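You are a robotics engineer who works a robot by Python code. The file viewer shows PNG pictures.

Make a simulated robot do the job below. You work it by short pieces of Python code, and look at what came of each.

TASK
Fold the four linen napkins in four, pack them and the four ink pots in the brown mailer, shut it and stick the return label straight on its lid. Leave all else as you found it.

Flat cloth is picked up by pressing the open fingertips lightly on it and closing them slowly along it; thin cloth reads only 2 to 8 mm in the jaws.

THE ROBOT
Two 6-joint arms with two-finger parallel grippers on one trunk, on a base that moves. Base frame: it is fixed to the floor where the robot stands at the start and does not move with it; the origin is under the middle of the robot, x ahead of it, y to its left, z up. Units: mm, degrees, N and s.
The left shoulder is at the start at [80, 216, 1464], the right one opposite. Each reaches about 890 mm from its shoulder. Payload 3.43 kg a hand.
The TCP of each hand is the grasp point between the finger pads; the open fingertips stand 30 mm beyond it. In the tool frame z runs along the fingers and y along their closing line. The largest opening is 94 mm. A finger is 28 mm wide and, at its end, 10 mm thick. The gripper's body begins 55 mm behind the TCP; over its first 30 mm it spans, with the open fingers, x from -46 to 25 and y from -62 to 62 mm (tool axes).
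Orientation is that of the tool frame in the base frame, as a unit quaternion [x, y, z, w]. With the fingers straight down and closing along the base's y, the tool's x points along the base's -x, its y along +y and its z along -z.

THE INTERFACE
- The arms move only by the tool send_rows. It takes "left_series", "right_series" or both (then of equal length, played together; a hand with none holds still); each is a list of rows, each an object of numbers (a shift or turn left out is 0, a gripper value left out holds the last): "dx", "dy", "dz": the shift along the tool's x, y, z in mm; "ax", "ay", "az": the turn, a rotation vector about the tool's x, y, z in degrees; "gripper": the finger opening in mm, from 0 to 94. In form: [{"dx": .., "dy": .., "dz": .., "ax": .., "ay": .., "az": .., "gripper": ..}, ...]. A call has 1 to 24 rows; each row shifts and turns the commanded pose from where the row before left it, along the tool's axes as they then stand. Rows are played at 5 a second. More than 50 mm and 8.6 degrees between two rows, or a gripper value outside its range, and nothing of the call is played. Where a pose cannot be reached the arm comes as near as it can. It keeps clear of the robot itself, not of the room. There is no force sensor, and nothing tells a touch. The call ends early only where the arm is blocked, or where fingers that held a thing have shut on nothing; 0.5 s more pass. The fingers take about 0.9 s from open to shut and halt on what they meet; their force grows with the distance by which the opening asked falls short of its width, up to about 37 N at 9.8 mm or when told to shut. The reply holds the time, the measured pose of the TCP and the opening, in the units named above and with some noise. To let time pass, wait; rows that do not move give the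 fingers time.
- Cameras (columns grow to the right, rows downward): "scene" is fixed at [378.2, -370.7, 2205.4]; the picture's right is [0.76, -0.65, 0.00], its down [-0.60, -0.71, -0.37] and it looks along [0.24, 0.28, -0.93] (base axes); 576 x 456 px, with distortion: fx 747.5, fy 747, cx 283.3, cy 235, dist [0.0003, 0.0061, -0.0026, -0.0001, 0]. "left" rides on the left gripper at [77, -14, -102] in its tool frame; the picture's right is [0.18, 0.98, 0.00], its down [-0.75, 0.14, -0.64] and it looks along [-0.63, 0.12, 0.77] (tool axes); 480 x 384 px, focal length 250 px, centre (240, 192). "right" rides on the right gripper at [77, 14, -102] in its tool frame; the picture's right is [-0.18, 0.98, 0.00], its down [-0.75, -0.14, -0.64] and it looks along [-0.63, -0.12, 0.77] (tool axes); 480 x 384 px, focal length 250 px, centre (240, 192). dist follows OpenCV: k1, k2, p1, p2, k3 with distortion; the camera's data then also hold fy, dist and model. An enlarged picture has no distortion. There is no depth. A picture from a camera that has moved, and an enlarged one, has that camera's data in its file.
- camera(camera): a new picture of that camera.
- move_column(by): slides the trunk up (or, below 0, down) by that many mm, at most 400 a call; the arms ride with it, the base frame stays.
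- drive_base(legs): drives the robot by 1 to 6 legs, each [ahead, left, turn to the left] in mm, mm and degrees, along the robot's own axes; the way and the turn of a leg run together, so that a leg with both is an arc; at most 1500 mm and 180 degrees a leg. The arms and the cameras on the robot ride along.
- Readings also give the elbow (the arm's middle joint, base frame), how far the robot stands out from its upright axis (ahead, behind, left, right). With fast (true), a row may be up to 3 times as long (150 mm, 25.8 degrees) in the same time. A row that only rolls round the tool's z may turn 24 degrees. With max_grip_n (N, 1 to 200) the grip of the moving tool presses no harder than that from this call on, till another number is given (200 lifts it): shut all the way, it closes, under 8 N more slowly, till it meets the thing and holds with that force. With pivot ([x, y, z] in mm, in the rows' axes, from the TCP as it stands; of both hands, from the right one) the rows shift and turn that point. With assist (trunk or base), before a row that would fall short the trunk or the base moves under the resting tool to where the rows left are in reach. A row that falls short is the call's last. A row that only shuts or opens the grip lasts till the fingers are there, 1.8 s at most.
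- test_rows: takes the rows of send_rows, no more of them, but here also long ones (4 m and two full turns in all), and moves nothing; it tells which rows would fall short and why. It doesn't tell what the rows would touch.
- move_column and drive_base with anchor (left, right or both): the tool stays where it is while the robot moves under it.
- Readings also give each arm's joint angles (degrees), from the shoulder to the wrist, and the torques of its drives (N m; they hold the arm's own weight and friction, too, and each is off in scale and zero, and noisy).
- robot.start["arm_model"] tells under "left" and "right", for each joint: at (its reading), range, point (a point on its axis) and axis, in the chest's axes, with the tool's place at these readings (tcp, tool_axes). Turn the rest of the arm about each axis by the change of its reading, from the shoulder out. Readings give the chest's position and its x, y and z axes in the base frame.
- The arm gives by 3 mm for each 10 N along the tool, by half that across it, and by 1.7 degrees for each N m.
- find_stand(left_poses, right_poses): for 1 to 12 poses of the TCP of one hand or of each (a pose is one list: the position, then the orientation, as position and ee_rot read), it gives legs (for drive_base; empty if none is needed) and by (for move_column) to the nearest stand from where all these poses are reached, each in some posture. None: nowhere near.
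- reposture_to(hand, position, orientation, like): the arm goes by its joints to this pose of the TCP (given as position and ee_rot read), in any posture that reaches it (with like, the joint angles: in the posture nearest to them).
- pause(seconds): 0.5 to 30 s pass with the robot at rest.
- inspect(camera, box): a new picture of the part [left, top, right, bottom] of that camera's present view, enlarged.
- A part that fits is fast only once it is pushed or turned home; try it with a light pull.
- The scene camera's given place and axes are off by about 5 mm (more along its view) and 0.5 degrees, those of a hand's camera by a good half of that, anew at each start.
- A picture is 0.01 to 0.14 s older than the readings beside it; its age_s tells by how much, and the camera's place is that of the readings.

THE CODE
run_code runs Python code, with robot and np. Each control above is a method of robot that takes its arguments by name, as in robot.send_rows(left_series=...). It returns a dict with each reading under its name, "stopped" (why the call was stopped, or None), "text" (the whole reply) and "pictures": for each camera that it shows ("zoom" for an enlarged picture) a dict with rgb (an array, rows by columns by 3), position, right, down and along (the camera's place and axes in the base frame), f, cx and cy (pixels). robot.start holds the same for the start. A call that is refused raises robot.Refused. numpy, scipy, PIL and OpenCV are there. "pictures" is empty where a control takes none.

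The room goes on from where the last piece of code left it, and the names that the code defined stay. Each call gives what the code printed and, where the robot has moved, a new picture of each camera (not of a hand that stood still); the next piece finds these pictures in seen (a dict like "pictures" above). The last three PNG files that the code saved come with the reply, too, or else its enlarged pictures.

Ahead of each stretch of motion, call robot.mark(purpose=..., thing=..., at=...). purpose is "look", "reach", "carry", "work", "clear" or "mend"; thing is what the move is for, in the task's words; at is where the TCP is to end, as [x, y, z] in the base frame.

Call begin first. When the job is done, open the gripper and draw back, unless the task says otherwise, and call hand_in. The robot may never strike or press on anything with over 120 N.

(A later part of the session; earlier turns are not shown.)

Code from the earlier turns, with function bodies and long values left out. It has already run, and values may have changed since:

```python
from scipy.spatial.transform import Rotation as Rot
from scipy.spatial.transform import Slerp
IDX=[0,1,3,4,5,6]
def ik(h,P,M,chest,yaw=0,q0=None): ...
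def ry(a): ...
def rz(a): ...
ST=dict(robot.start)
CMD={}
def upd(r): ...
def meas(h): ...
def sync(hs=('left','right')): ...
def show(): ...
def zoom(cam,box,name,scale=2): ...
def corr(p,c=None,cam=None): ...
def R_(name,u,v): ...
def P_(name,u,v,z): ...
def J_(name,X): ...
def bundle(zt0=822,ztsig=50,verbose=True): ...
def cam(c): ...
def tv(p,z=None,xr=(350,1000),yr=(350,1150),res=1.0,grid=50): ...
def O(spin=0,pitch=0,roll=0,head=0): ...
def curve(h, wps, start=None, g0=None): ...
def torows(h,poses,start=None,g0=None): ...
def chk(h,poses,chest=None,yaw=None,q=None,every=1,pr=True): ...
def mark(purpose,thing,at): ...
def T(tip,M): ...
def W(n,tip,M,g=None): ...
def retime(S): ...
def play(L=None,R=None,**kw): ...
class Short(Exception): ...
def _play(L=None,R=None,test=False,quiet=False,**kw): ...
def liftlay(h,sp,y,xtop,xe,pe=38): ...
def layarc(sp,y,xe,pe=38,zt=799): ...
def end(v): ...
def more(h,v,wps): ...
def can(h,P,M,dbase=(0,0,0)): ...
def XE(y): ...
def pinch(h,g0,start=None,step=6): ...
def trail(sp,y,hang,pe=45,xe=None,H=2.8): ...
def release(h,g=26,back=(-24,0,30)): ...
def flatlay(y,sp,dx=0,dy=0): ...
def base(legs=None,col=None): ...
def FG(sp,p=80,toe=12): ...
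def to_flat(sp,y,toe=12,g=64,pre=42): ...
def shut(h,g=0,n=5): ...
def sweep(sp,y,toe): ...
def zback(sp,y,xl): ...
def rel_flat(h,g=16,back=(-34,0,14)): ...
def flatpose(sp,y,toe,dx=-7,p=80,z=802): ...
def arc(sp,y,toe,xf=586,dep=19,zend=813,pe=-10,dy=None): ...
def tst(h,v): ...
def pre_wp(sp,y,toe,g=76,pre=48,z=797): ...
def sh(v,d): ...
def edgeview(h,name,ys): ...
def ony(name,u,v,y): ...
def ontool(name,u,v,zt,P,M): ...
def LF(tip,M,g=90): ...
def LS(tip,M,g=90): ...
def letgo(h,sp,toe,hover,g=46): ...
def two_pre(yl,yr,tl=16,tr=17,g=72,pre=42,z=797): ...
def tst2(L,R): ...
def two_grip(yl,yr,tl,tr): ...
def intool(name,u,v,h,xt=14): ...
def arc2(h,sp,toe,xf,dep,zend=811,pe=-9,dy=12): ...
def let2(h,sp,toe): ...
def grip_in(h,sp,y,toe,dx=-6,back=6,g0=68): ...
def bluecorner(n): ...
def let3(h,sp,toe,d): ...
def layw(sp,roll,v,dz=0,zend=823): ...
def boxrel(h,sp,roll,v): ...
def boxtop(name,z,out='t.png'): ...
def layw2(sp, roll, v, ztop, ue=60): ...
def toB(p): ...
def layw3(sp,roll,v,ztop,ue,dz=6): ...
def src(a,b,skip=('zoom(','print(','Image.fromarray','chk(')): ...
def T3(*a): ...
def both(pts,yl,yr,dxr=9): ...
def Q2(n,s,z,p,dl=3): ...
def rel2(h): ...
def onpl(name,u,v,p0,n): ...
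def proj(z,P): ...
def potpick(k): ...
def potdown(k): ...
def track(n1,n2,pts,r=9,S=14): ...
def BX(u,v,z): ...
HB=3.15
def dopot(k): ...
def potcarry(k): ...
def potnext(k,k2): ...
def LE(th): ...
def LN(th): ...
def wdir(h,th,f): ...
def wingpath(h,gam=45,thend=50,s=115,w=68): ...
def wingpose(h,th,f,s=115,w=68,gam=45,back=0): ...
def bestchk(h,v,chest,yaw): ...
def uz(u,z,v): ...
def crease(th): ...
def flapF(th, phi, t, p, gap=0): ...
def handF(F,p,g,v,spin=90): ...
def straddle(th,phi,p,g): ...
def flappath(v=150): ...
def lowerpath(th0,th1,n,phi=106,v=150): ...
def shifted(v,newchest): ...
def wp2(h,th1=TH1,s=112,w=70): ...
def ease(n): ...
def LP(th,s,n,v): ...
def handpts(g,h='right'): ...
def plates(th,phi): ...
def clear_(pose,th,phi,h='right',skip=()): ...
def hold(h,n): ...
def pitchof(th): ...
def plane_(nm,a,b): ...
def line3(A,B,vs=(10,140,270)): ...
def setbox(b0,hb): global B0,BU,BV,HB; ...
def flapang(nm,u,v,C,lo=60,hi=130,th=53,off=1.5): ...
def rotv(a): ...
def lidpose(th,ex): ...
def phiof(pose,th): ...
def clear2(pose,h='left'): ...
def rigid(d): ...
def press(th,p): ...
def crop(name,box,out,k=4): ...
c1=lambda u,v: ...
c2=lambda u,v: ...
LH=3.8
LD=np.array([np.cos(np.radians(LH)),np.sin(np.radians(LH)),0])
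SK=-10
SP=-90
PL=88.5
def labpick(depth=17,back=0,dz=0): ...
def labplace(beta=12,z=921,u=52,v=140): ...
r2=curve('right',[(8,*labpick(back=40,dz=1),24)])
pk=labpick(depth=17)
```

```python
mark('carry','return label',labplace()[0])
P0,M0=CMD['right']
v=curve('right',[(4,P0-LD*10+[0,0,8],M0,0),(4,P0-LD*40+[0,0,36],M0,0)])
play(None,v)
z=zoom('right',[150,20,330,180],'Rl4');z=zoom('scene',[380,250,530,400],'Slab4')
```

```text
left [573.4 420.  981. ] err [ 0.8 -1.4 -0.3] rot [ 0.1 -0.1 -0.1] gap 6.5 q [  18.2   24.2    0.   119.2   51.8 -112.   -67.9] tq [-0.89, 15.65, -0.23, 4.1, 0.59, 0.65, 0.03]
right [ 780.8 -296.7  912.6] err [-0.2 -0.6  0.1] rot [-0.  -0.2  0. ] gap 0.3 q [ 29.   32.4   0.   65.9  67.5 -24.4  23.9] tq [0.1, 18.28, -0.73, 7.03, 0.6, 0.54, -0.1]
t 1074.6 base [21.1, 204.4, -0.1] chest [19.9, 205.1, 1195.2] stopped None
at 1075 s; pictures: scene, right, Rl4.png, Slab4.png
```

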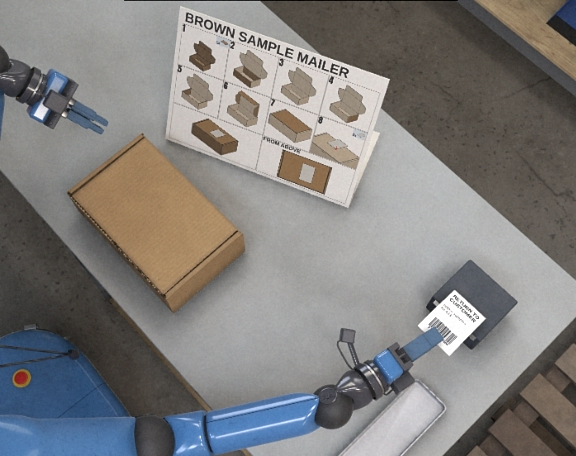

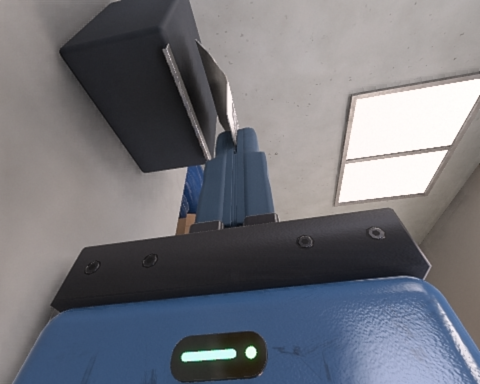

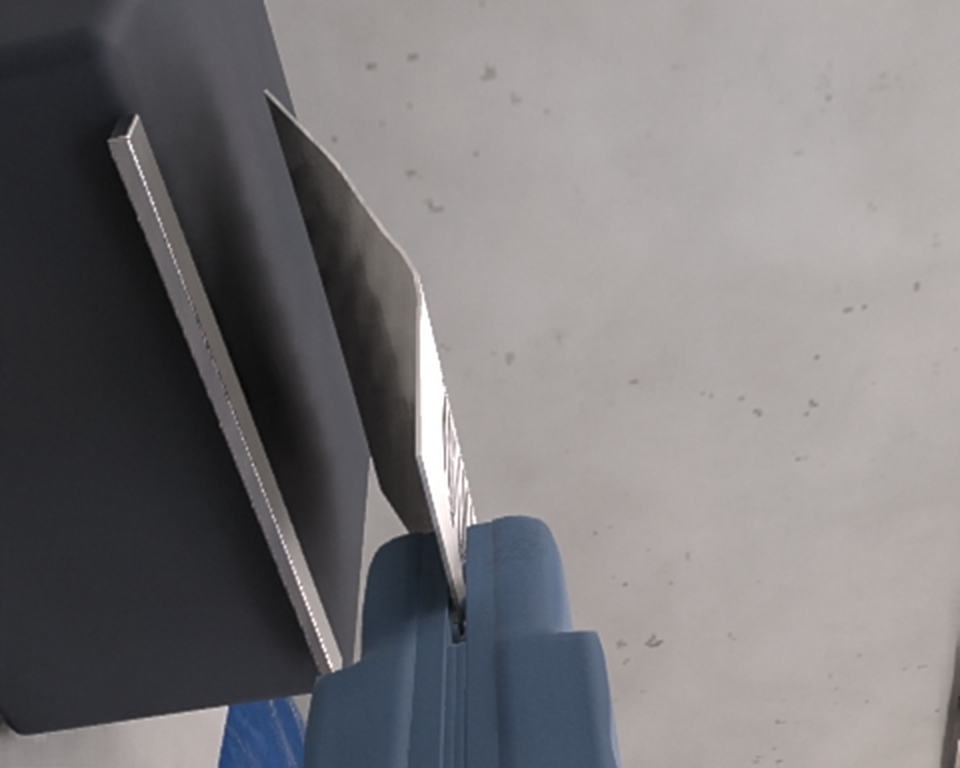

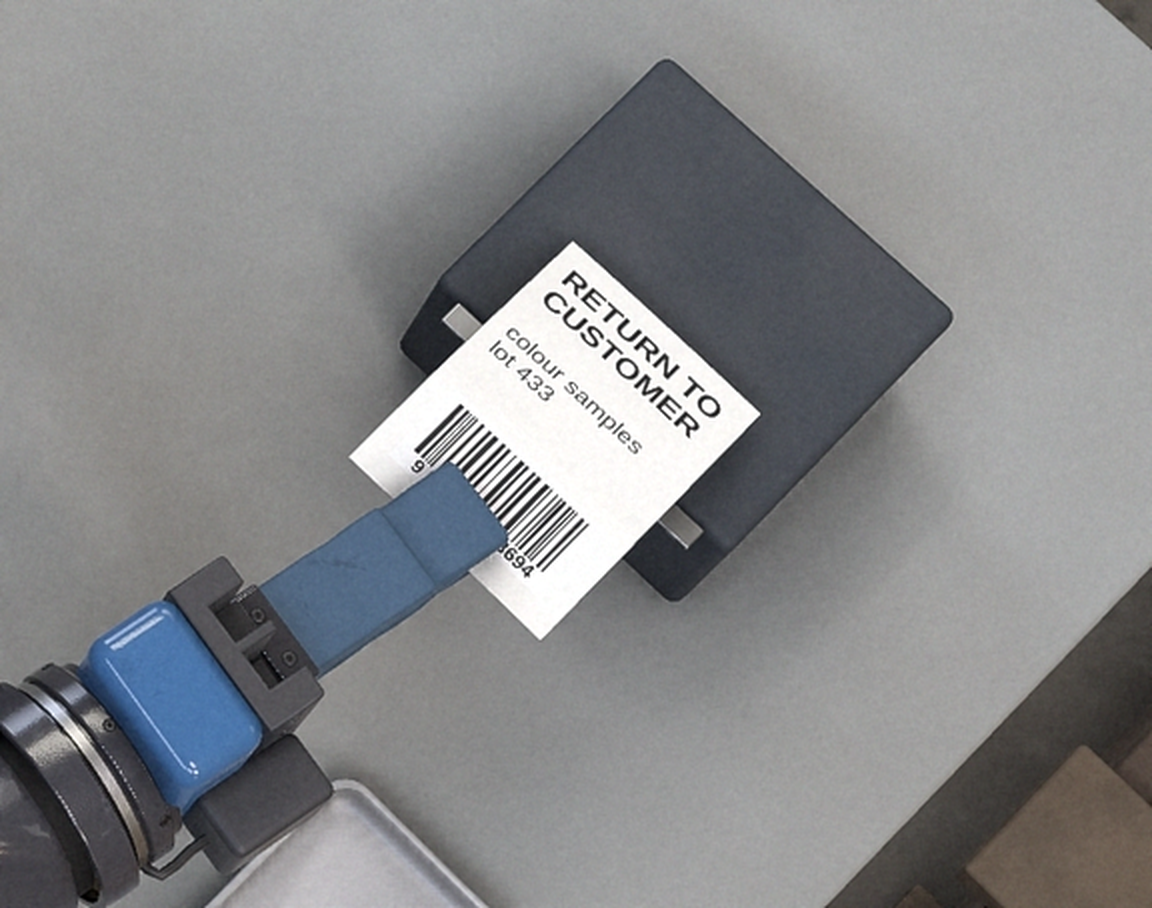

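```python
P0,M0=CMD['right']
hov=labplace(beta=2,z=990,u=60)
def sl(A,B,t): return Slerp([0,1],Rot.from_matrix([A,B]))(t).as_matrix()
r3=curve('right',[(4,P0+[-42,22,48],M0,0),(7,np.array([620,-70,985.]),sl(M0,hov[1],0.5),0),(10,*hov,0)])
Q,E=chk('right',r3);print(tst('right',r3))
r4=more('right',r3[-1:],[(4,*labplace(beta=8,z=918),0)])
for sp,p,r in ((-75,30,-40),(-60,20,-45),(-45,12,-50),(-30,10,-50)):
    M=O(sp,p,r,HB)
    l=curve('left',[(3,None,None,None),W(2,BX(132,140,902),M,6)])
    Q,E=chk('left',l,pr=False)
    X=l[-1][0]+handpts(6,'left')@M.T;Y=r4[-1][0]+handpts(0)@r4[-1][1].T
    print(sp,p,r,E.max().round(),Q[-1][IDX].round(0),'low',X[120:,2].min().round(),'hand gap',np.linalg.norm(X[:,None]-Y[None],axis=2).min().round(),tst2(l,[r3[10],r3[-1],r4[-1],r4[-1],r4[-1]]))
```

```text
right ik err max 0.0 at 14 min [-52.8  -5.2  70.7 -67.  -68.8  30.8] max [ 29.1  31.1 133.8  61.3 -26.4 135.9] end [-52.8   3.2 125.2 -67.  -68.8 135.9]
every row is in reach
-75 30 -40 0.0 [ -6.  19. 115.  35. -96. -60.] low 901.0 hand gap 19.0 every row is in reach
-60 20 -45 0.0 [  -4.   23.  108.   43. -101.  -41.] low 906.0 hand gap 38.0 every row is in reach
-45 12 -50 0.0 [  -2.   25.  103.   50. -103.  -22.] low 905.0 hand gap 45.0 every row is in reach
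-30 10 -50 0.0 [  -2.   26.  101.   51. -104.   -6.] low 907.0 hand gap 50.0 every row is in reach
at 1075 s; pictures: scene
```

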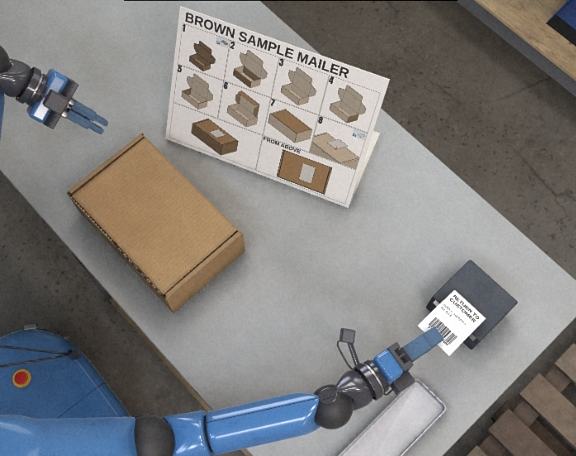

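```python
play(None,r3[:11])
z=zoom('right',[120,0,330,180],'Rl5');
c=J_('Sall',CMD['right'][0]+70*CMD['right'][1][:,2])[0]/2
z=zoom('scene',[c[0]-60,c[1]-55,c[0]+60,c[1]+55],'Slab5')
```

```text
left [573.3 420.1 981. ] err [ 0.7 -1.3 -0.3] rot [ 0.1 -0.  -0. ] gap 6.5 q [  18.2   24.2    0.   119.2   51.8 -112.   -67.9] tq [-0.59, 15.2, -0.33, 4.02, 0.6, 0.71, 0.02]
right [619.2 -70.1 984.6] err [-0.8 -0.1 -0.4] rot [ 0.  -0.2  0. ] gap 0.3 q [  6.7   0.7   0.  126.1  -0.1 -39.2  89.9] tq [-0.73, 8.87, -0.77, 6.32, 0.11, 1.4, -0.11]
t 1077.3 base [21.1, 204.4, -0.1] chest [19.7, 205.4, 1195.2] stopped None
at 1077 s; pictures: scene, right, Rl5.png, Slab5.png
```

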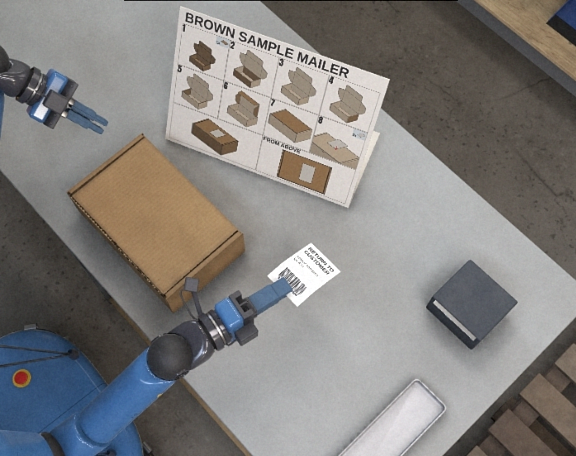

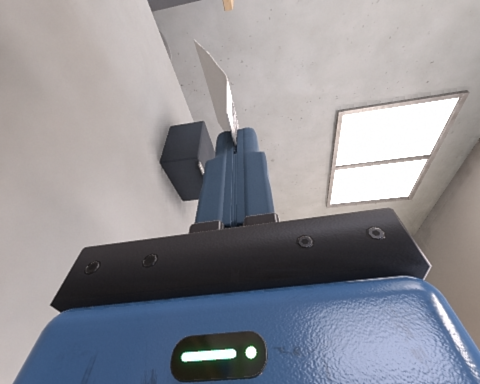

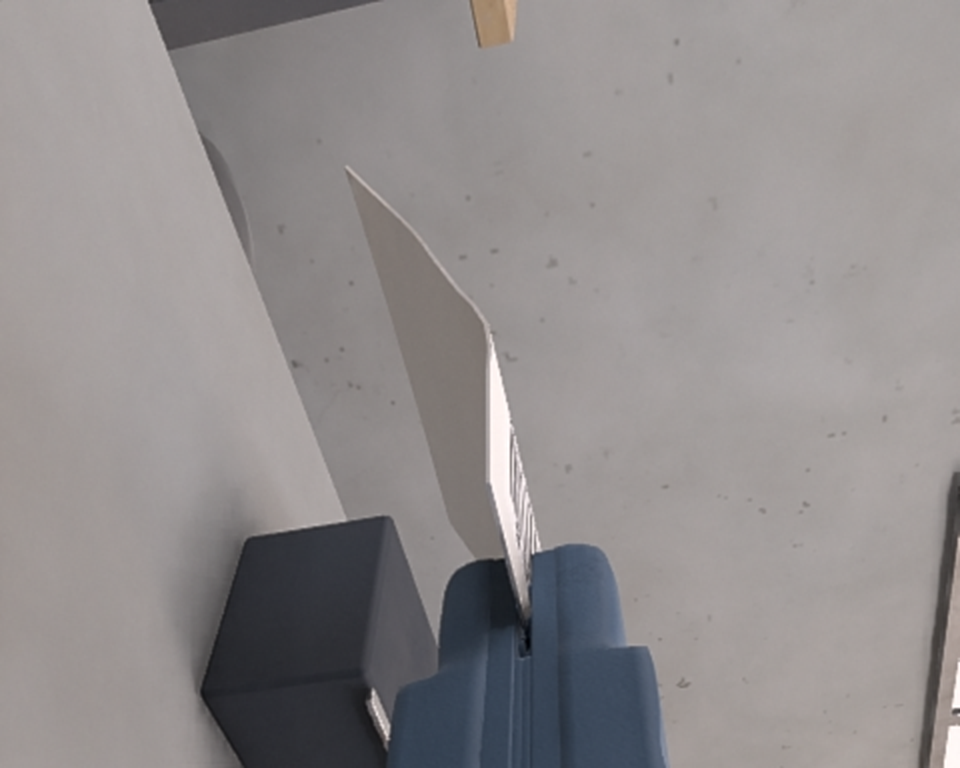

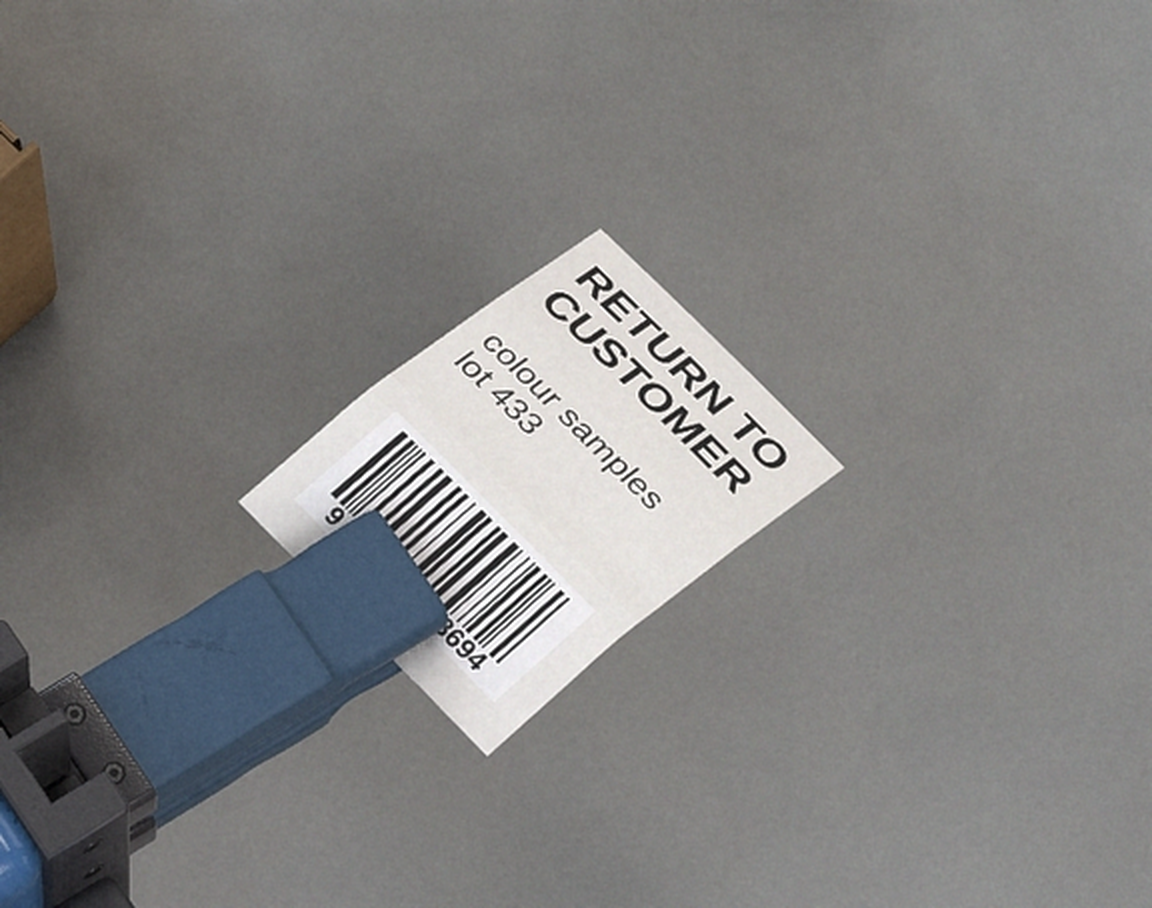

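```python
Pm,Mm=meas('right');tip=Pm+30*Mm[:,2]
NL,e1=T3(('Slab5',238,501),('Rl5',489,483));FL_,e2=T3(('Slab5',601,229),('Rl5',347,166));B1,e3=T3(('Slab5',368,388),('Rl5',488,326))
print('tip',tip.round(1),'NL',NL,e1,'bend',B1,e3,'FL',FL_,e2)
zn=tip[2];
nl,nr=P_('Slab5',238,501,zn),P_('Slab5',487,756,zn);fl,fr=P_('Slab5',601,229,FL_[2]),P_('Slab5',845,467,FL_[2])
hd=lambda w:np.degrees(np.arctan2(w[1],w[0]))
print('near edge',np.linalg.norm(nl-nr).round(1),hd(nl-nr)-90,'far edge',np.linalg.norm(fl-fr).round(1),hd(fl-fr)-90,'axis',hd(fl+fr-nl-nr),'hand head',hd(Mm[:,2]))
print('near centre rel tip',((nl+nr)/2-tip).round(1),'far centre rel tip',((fl+fr)/2-tip).round(1))
cs={k:P_('Sf9',*a,899.5) for k,a in (('FL',(153,328)),('FR',(606,806)),('BR',(953,513)),('BL',(498,60)))}
print({k:toB(p) for k,p in cs.items()},hd(cs['BL']-cs['FL']),hd(cs['BR']-cs['FR']),hd(cs['FL']-cs['FR'])-90,hd(cs['BL']-cs['BR'])-90,HB)
```

```text
tip [649.  -73.6 983.3] NL [629.7 -37.  984.7] [0. 0.] bend [667.1 -35.2 983.1] [0.3 0.3] FL [736.7 -31.4 955. ] [0.2 0.2]
near edge 76.1 3.0436596162940788 far edge 75.6 3.2820939902057376 axis 2.8500863634685247 hand head -6.655363204406128
near centre rel tip [-17.   -1.1  -0. ] far centre rel tip [ 89.8   4.2 -28.3]
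{'FL': array([ -4.8,  -6.2, 899.5]), 'FR': array([ -1.6, 289.1, 899.5]), 'BR': array([185.9, 290.9, 899.5]), 'BL': array([185.1,  -6.2, 899.5])} 3.3811733020901236 2.8611519889158434 4.025026289285805 3.5666346753880163 3.4
at 1077 s; pictures: none, as the robot has not moved
```

```python
def labplace(beta,z,u,v=140.5):
    M=rz(HB+0.3)@ry(beta)@rz(-LH)@O(SP,PL,0,LH+SK);return T(BX(u,v,z),M),M
hov=labplace(4,946,61)
P0,M0=CMD['right']
r3=curve('right',[(6,hov[0]+[12,-105,30],sl(M0,hov[1],0.6),0),(6,*hov,0)])
Q,E=chk('right',r3);print(tst('right',r3))
for p,M,g in r3:
    X=np.array([toB(x) for x in p+handpts(0)@M.T]);m=(X[:,0]>-12)&(X[:,0]<195)&(X[:,1]<300)&(X[:,1]>-15)
    print(toB(p+30*M[:,2]).round(0),'lowest over box',X[m,2].min() if m.any() else None,'body u max',X[120:,0].max())
```

```text
right ik err max 0.0 at 10 min [-52.4  -9.2 121.3 -67.4 -66.9  97.9] max [ -0.4   0.3 136.5 -10.3 -40.6 141.5] end [-52.4   0.3 121.3 -67.4 -66.9 141.5]
every row is in reach
[138. 404. 983.] lowest over box 980.6 body u max 61.3
[117. 367. 983.] lowest over box 980.4 body u max 40.6
[ 98. 332. 981.] lowest over box 924.4 body u max 22.3
[ 83. 300. 980.] lowest over box 923.4 body u max 7.5
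[ 72. 271. 978.] lowest over box 922.2 body u max -2.9
[ 67. 246. 977.] lowest over box 958.3 body u max -7.9
[ 65. 224. 974.] lowest over box 955.9 body u max -9.7
[ 63. 203. 970.] lowest over box 952.2 body u max -11.2
[ 62. 184. 965.] lowest over box 947.4 body u max -12.2
[ 61. 167. 959.] lowest over box 941.8 body u max -12.8
[ 61. 152. 953.] lowest over box 935.4 body u max -12.8
[ 61. 140. 946.] lowest over box 928.7 body u max -12.3
at 1077 s; pictures: scene
```

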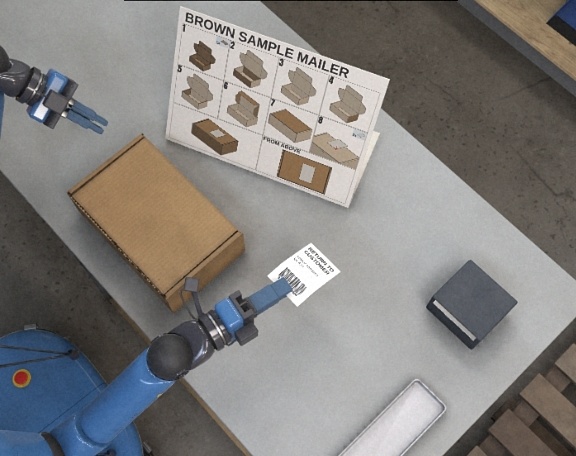

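```python
play(None,r3)
z=zoom('scene',[60,120,260,320],'Sf10');z=zoom('right',[120,0,330,180],'Rl6');z=zoom('left',[0,40,280,264],'Ll2')
```

```text
left [573.5 420.2 980.8] err [ 0.9 -1.2 -0.5] rot [ 0.1 -0.1 -0.1] gap 6.5 q [  18.2   24.2    0.   119.2   51.8 -112.   -67.9] tq [-0.72, 15.59, -0.54, 4.39, 0.59, 0.69, 0.0]
right [503.7 227.7 948.5] err [ 0.7  0.5 -0.3] rot [0.  0.  0.2] gap 0.3 q [-52.3   0.3   0.  121.4 -67.5 -67.1 141.7] tq [0.35, 7.77, -0.69, 6.51, -0.81, 0.95, -0.11]
t 1080.1 base [21.1, 204.4, -0.1] chest [20.0, 205.5, 1195.2] stopped None
at 1080 s; pictures: scene, right, Sf10.png, Rl6.png, Ll2.png
```

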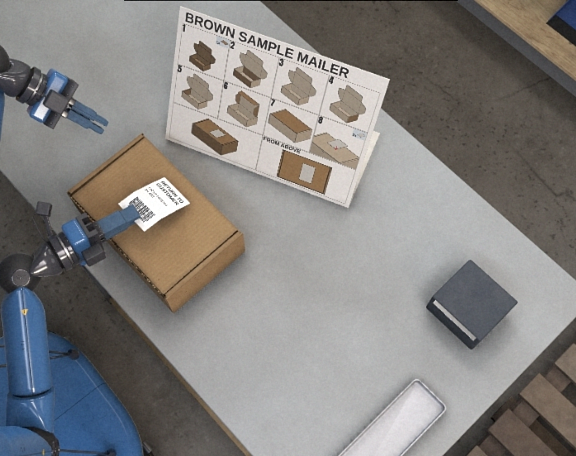

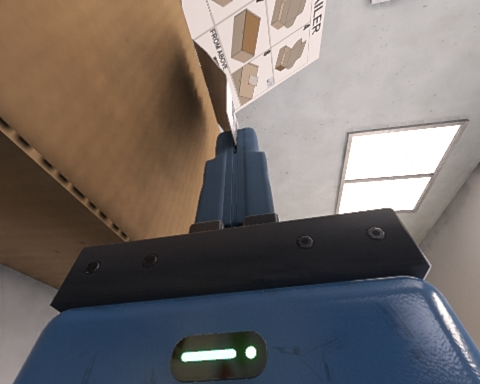

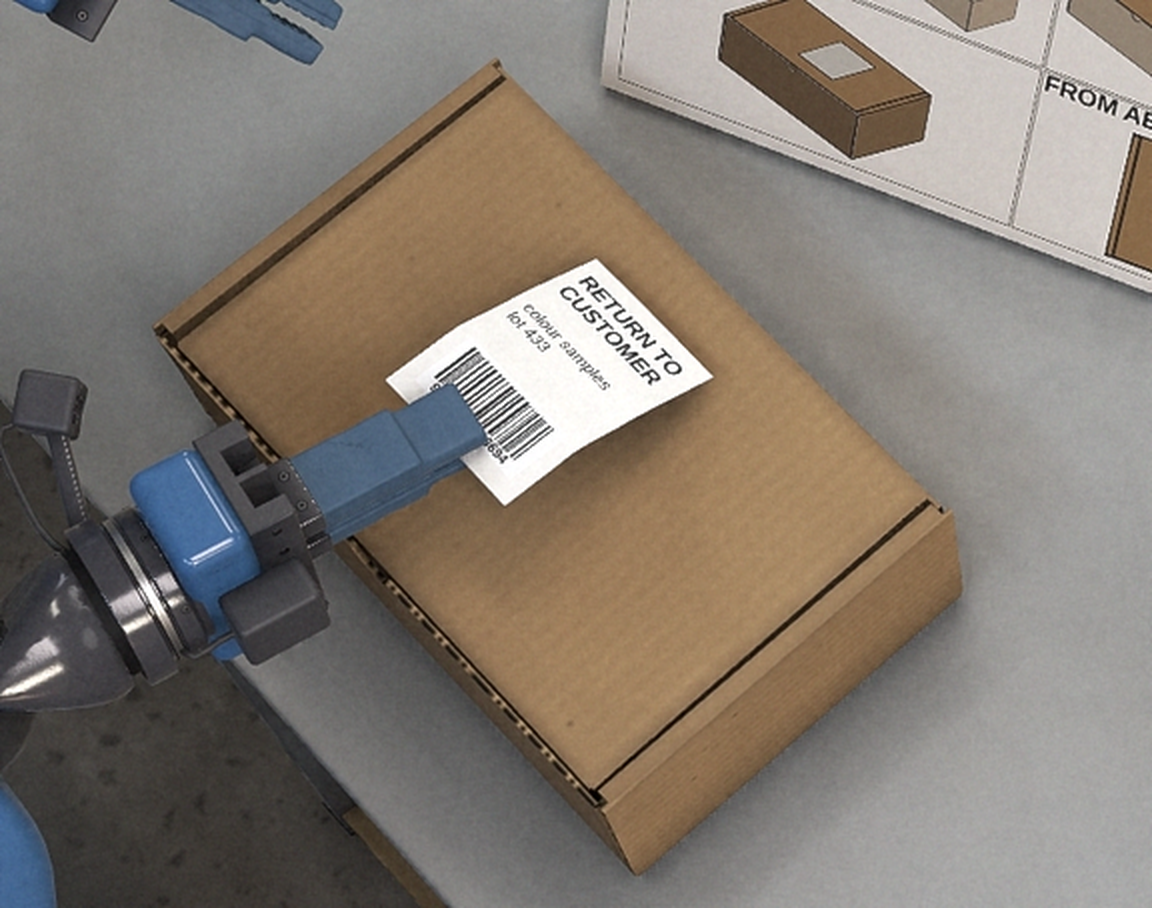

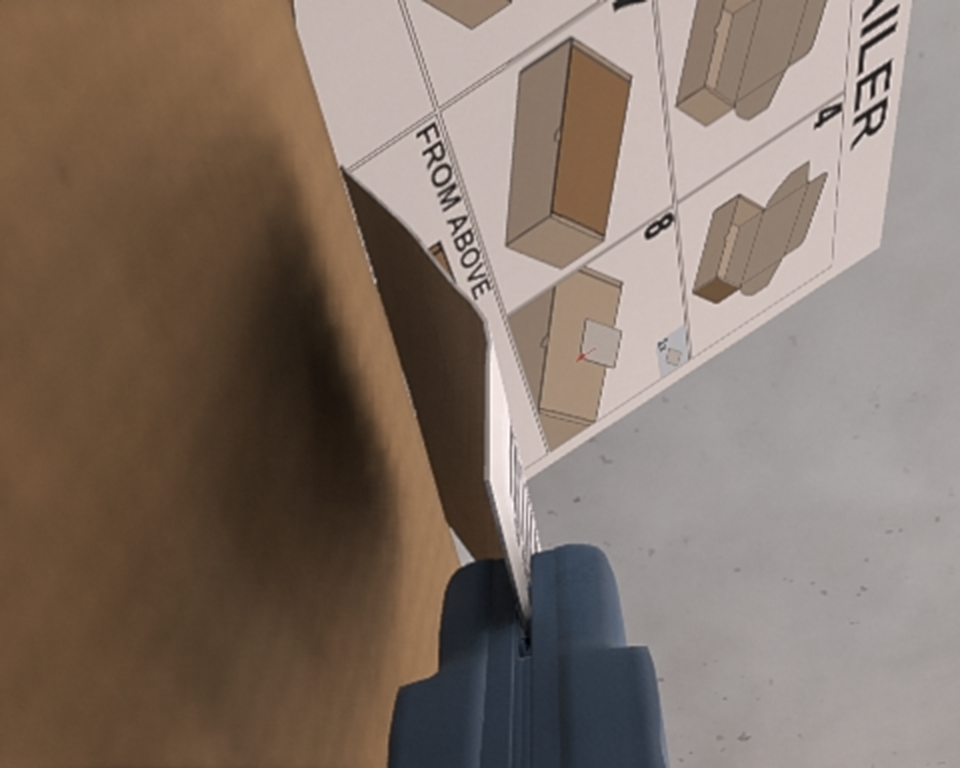

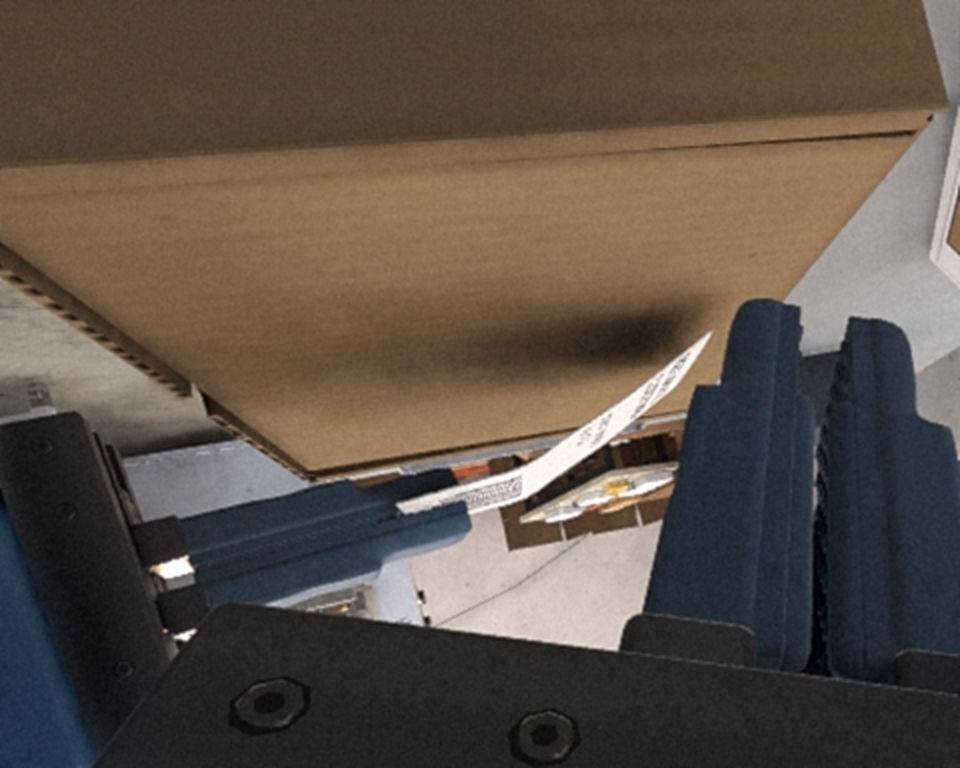

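```python
X,e=T3(('Sf10',597,259),('Rl6',343,166),('Ll2',713,331));print('FL',toB(X),e)
X2,e=T3(('Sf10',386,379),('Rl6',487,483),('Ll2',396,505));print('NL',toB(X2),e)
fl,fr=P_('Sf10',597,259,X[2]),P_('Sf10',713,376,X[2]);nl,nr=P_('Sf10',386,379,X2[2]),P_('Sf10',504,505,X2[2])
print([toB(p) for p in(fl,fr,nl,nr)],hd(fl-fr)-90,hd(nl-nr)-90,hd(fl+fr-nl-nr))
print('lid BL corner',toB(T3(('Sf10',505,80),('Ll2',913,135))[0]),'wall BL',toB(T3(('Sf10',498,60),('Ll2',948,107))[0]),'FR',toB(T3(('Sf10',594,789),('Ll2',312,471))[0]))
for sp,p,r in ((-75,20,-35),(-80,15,-32),(-70,25,-33),(-85,22,-30)):
    M=O(sp,p,r,HB);o=''
    for u in (130,92,54):
        P=T(BX(u,141,902),M);q,e=ik('left',P,M,ST['chest position'],0,ST['left_joint angles']);o+=' e%.0f j6 %.0f'%(e,q[5])
    Xh=P+handpts(6,'left')@M.T;print(sp,p,r,o,'low body',Xh[120:,2].min().round(),'tip low',Xh[:120,2].min().round(1),toB(Xh[Xh[:,2].argmin()]),
      tst2(curve('left',[(2,None,None,None),W(2,BX(130,141,902),M,6)]),[(*labplace(10,917.5,54),0)]*4))
```

```text
FL [151.8 103.2 910.4] [0.6 1.3 1. ]
NL [ 46.2 103.5 946.4] [0.2 1.  0.9]
[array([151.6, 103.8, 910.4]), array([151.8, 179.2, 910.4]), array([ 46.1, 103.6, 946.4]), array([ 45.7, 179.7, 946.4])] 3.5458738294610583 3.1133651336990056 3.501667682777402
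lid BL corner [181.4   3.4 899.3] wall BL [185.6  -6.9 898.7] FR [ -0.  278.5 894.2]
-75 20 -35  e0 j6 -106 e0 j6 -108 e0 j6 -110 low body 925.0 tip low 891.6 [ 43.7 132.  891.6] left hand would fall short: row 4 (row 4: the arm would meet the other arm; short by 12.0 mm and 1.0 degrees; the last pose is in reach with the trunk moved by 100.0 mm; with assist the robot looks for a place from which the rows are in reach)
-80 15 -32  e0 j6 -111 e0 j6 -114 e3 j6 -115 low body 938.0 tip low 892.7 [ 43.8 130.8 892.7] left hand would fall short: row 4 (row 4: the arm would meet the other arm; short by 20.0 mm and 1.0 degrees; the last pose is in reach with the trunk moved by 100.0 mm; with assist the robot looks for a place from which the rows are in reach)
-70 25 -33  e0 j6 -103 e0 j6 -106 e0 j6 -108 low body 922.0 tip low 891.2 [ 43.4 132.8 891.2] left hand would fall short: row 4 (row 4: the arm would meet the other arm; short by 20.0 mm and 1.0 degrees; the last pose is in reach with the trunk moved by 100.0 mm; with assist the robot looks for a place from which the rows are in reach)
-85 22 -30  e0 j6 -107 e0 j6 -110 e0 j6 -112 low body 935.0 tip low 891.7 [ 46.1 129.7 891.7] left hand would fall short: row 4 (row 4: the arm would meet the other arm; short by 28.0 mm and 2.0 degrees; the last pose is in reach with the trunk moved by 150.0 mm; with assist the robot looks for a place from which the rows are in reach)
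at 1080 s; pictures: scene
```

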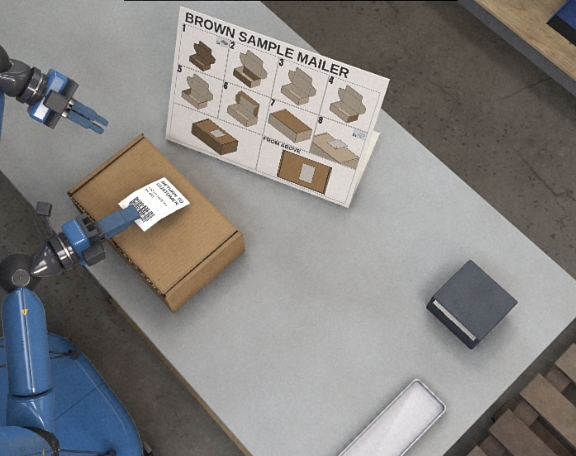

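```python
def lidz(u): return 895.6+(899.6-895.6)*u/183
def dab(M,u,v,dz=0,g=6):
    H_=handpts(g,'left')@M.T;i=H_[:120,2].argmin();return BX(u,v,lidz(u)+dz)-H_[i],M,g
RH=(*labplace(10,915.5,56),0)
for sp,p,r in ((-75,28,-40),(-75,22,-41),(-65,18,-42),(-55,15,-44),(-45,12,-45),(-60,12,-40),(-45,8,-42)):
    M=O(sp,p,r,HB);o=''
    for u in (130,92,54):
        P=dab(M,u,141)[0];q,e=ik('left',P,M,ST['chest position'],0,ST['left_joint angles']);o+=' e%.0f j6 %.0f'%(e,q[5])
    Xh=P+handpts(6,'left')@M.T;a=dab(M,130,138,-3);b=dab(M,130,130,25)
    print(sp,p,r,o,'low body',Xh[120:,2].min().round(),tst2([(CMD['left'][0],CMD['left'][1],6),b,a],[RH]*3)[:110])
```

```text
-75 28 -40  e0 j6 -98 e0 j6 -100 e0 j6 -101 low body 911.0 left hand would fall short: row 3 (row 3: the arm would meet the other arm; short by 8.0 mm and 0.0 degrees; t
-75 22 -41  e0 j6 -102 e0 j6 -104 e0 j6 -105 low body 915.0 every row is in reach
-65 18 -42  e0 j6 -103 e0 j6 -106 e0 j6 -107 low body 919.0 every row is in reach
-55 15 -44  e0 j6 -105 e0 j6 -107 e0 j6 -108 low body 919.0 every row is in reach
-45 12 -45  e0 j6 -106 e0 j6 -108 e0 j6 -109 low body 924.0 every row is in reach
-60 12 -40  e0 j6 -109 e0 j6 -111 e0 j6 -113 low body 930.0 left hand would fall short: row 3 (row 3: the arm would meet the other arm; short by 29.0 mm and 0.0 degrees; 
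-45 8 -42  e0 j6 -109 e0 j6 -112 e0 j6 -113 low body 934.0 every row is in reach
at 1080 s; pictures: scene
```

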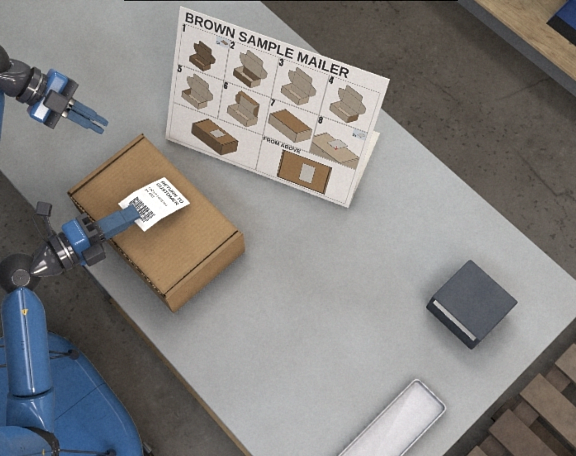

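```python
MD=O(-62,17,-44,HB)
R=curve('right',[(4,*labplace(4,934.5,59),0),(6,*labplace(10,915.5,55.3),0)])
a=dab(MD,131,122,28)
L=curve('left',[(10,a[0],MD,6)])
Q,E=chk('left',L);print([round((p+handpts(6,'left')@M.T)[:,2].min()) for p,M,g in L]);t=tst2(L,R);print(t)
if 'every row' in t:
    mark('carry','return label',R[-1][0])
    play(L,R)
    z=zoom('scene',[60,120,260,320],'Sf11');z=zoom('right',[120,0,330,180],'Rl7');z=zoom('left',[0,0,480,384],'Ll3')
```

```text
left ik err max 0.0 at 0 min [  -3.5   24.1  110.7   44.3 -112.1  -64.5] max [  16.2   26.9  119.3   50.8 -108.1  -36.2] end [  -3.5   26.9  110.7   44.3 -108.1  -36.2]
[946, 944, 942, 940, 937, 935, 933, 931, 929, 926]
every row is in reach
left [589.1 253.  957.1] err [ 0.  -1.3 -0.7] rot [ 0.3  0.2 -0.1] gap 6.5 q [  -3.8   27.1    0.   110.4   44.2 -108.2  -36.1] tq [-1.15, 17.45, -0.58, 4.44, 0.65, 0.58, 0.05]
right [498.1 227.4 920.8] err [ 0.3  0.5 -0.6] rot [-0.3 -0.  -0. ] gap 0.3 q [-52.6  -0.5   0.  120.7 -63.6 -70.3 140.4] tq [-0.47, 7.43, -0.7, 6.13, -0.96, 0.79, -0.04]
t 1082.7 base [21.1, 204.4, -0.1] chest [19.9, 205.5, 1195.2] stopped None
at 1083 s; pictures: scene, right, left, Sf11.png, Rl7.png, Ll3.png
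```

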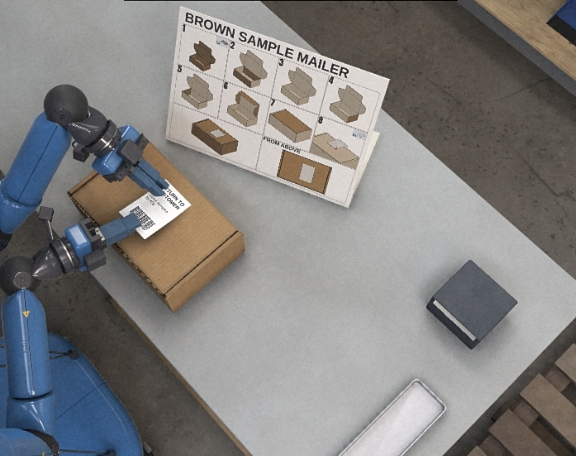

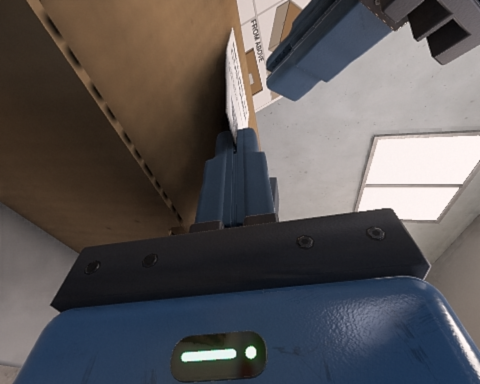

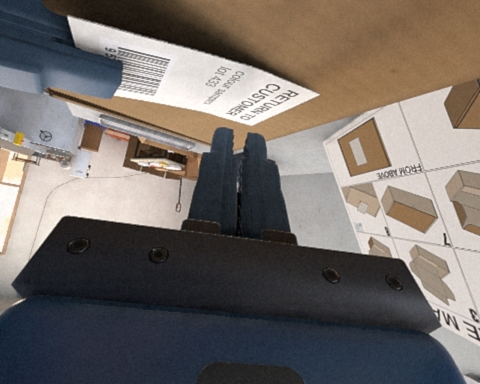

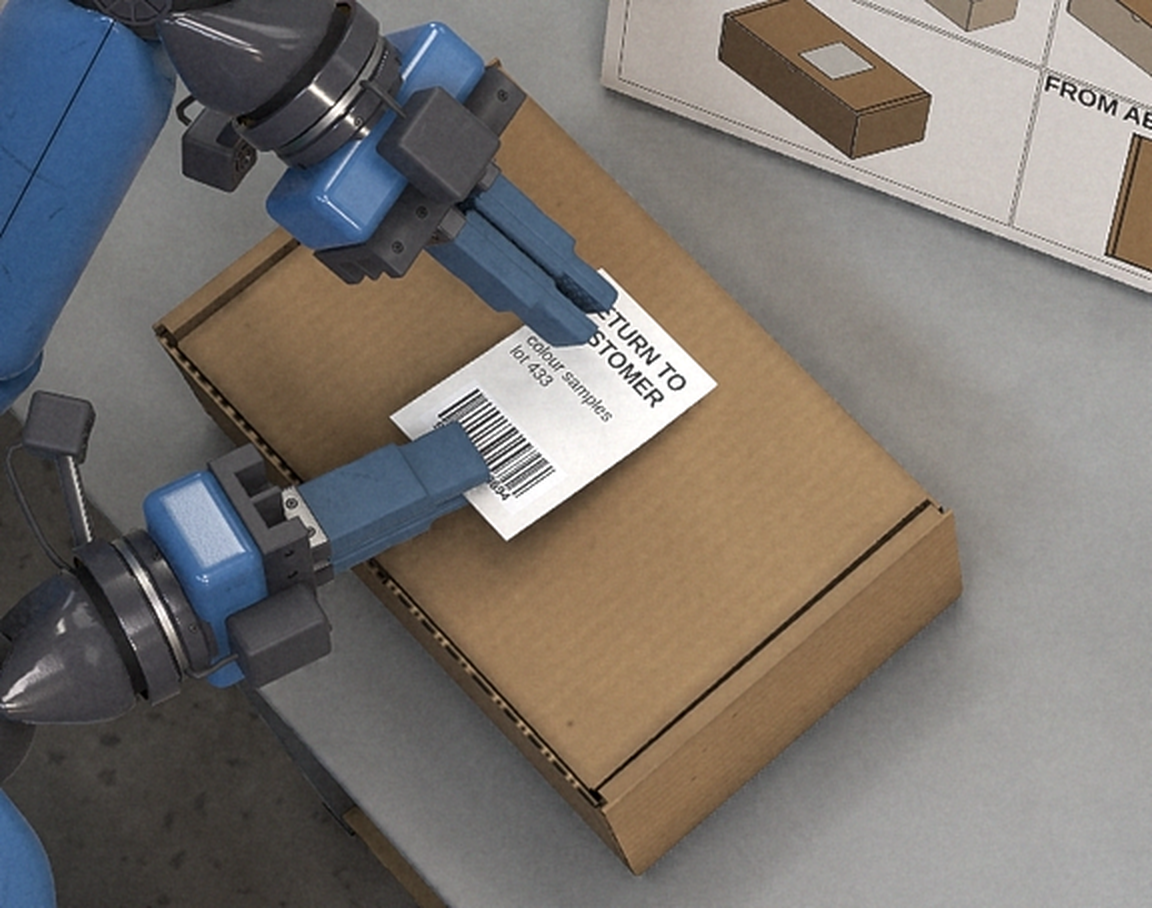

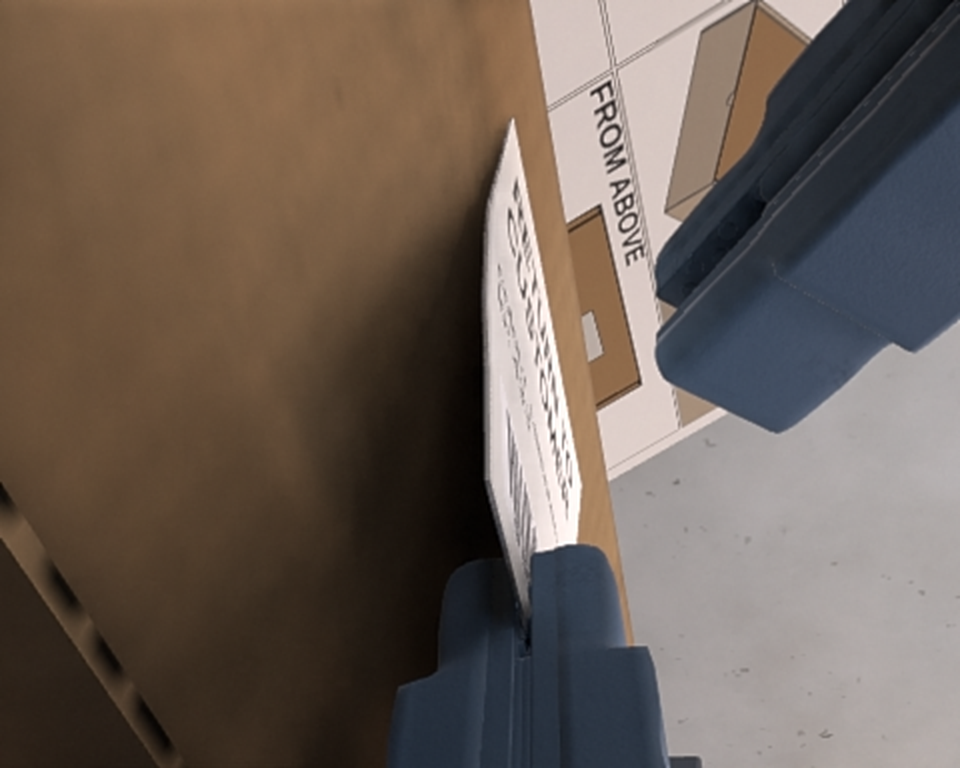

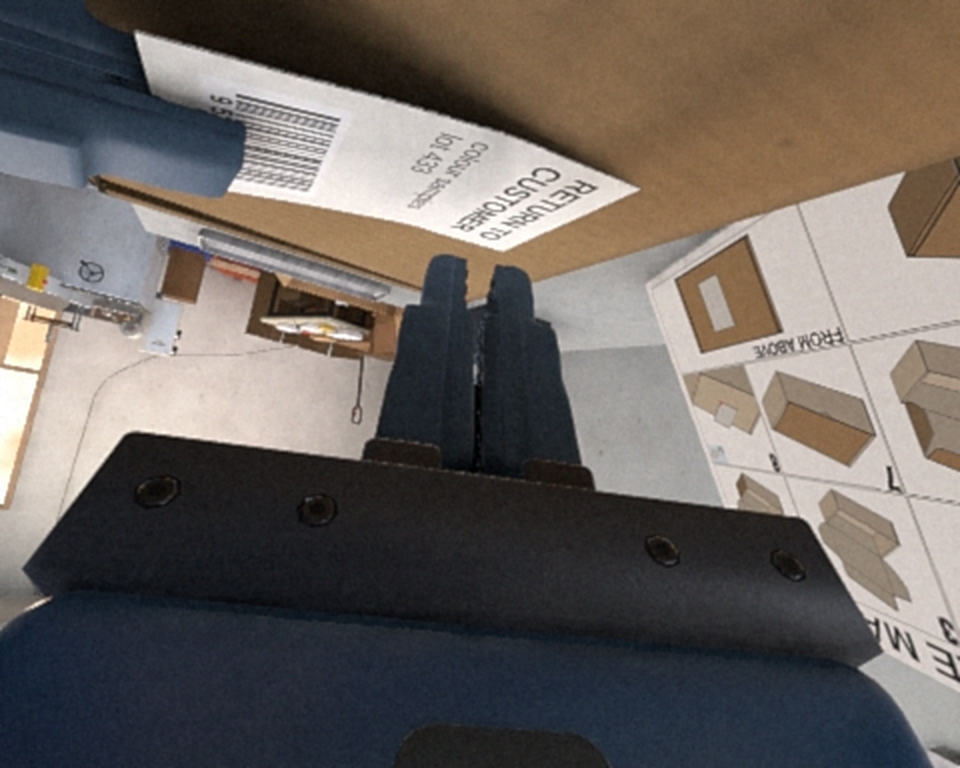

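```python
a=dab(MD,131,140,5);b=dab(MD,131,141,-3)
mark('work','return label',b[0])
L=curve('left',[(3,a[0],MD,6),(3,b[0],MD,6)])
play(L,None)
z=zoom('scene',[60,120,260,320],'Sf12');z=zoom('right',[120,0,330,180],'Rl8')
o=track('Sf11','Sf12',[(570,722,896),(597,792,897),(606,806,899),(950,513,899),(716,384,899)],r=7,S=10)
```

```text
left [590.5 234.5 930.1] err [ 0.3 -0.9  3.3] rot [-0.  -0.3  0.2] gap 6.5 q [  -6.1   24.6    0.   108.3   42.1 -103.3  -38.4] tq [-0.65, 11.6, -0.27, 2.45, -0.23, -0.25, 0.1]
right [498.3 227.2 920.8] err [ 0.5  0.3 -0.6] rot [-0.3  0.  -0.1] gap 0.3 q [-52.5  -0.5   0.  120.6 -63.6 -70.2 140.3] tq [-0.76, 7.31, -0.73, 6.94, -0.96, 0.77, -0.01]
t 1084.1 base [21.1, 204.4, -0.1] chest [19.2, 205.2, 1195.3] stopped None
(570, 722) (1, 2) 0.84 [489.5 111.1 896. ] [-0.2 -1.   0. ]
(597, 792) (0, 0) 0.89 [480.   79.7 897. ] [0. 0. 0.]
(606, 806) (0, 0) 0.99 [479.1  71.9 899. ] [0. 0. 0.]
(950, 513) (0, 0) 0.98 [665.5  82.1 899. ] [0. 0. 0.]
(716, 384) (-2, 3) 0.99 [626.5 191.7 899. ] [-1.5 -0.6  0. ]
at 1084 s; pictures: scene, left, Sf12.png, Rl8.png
```

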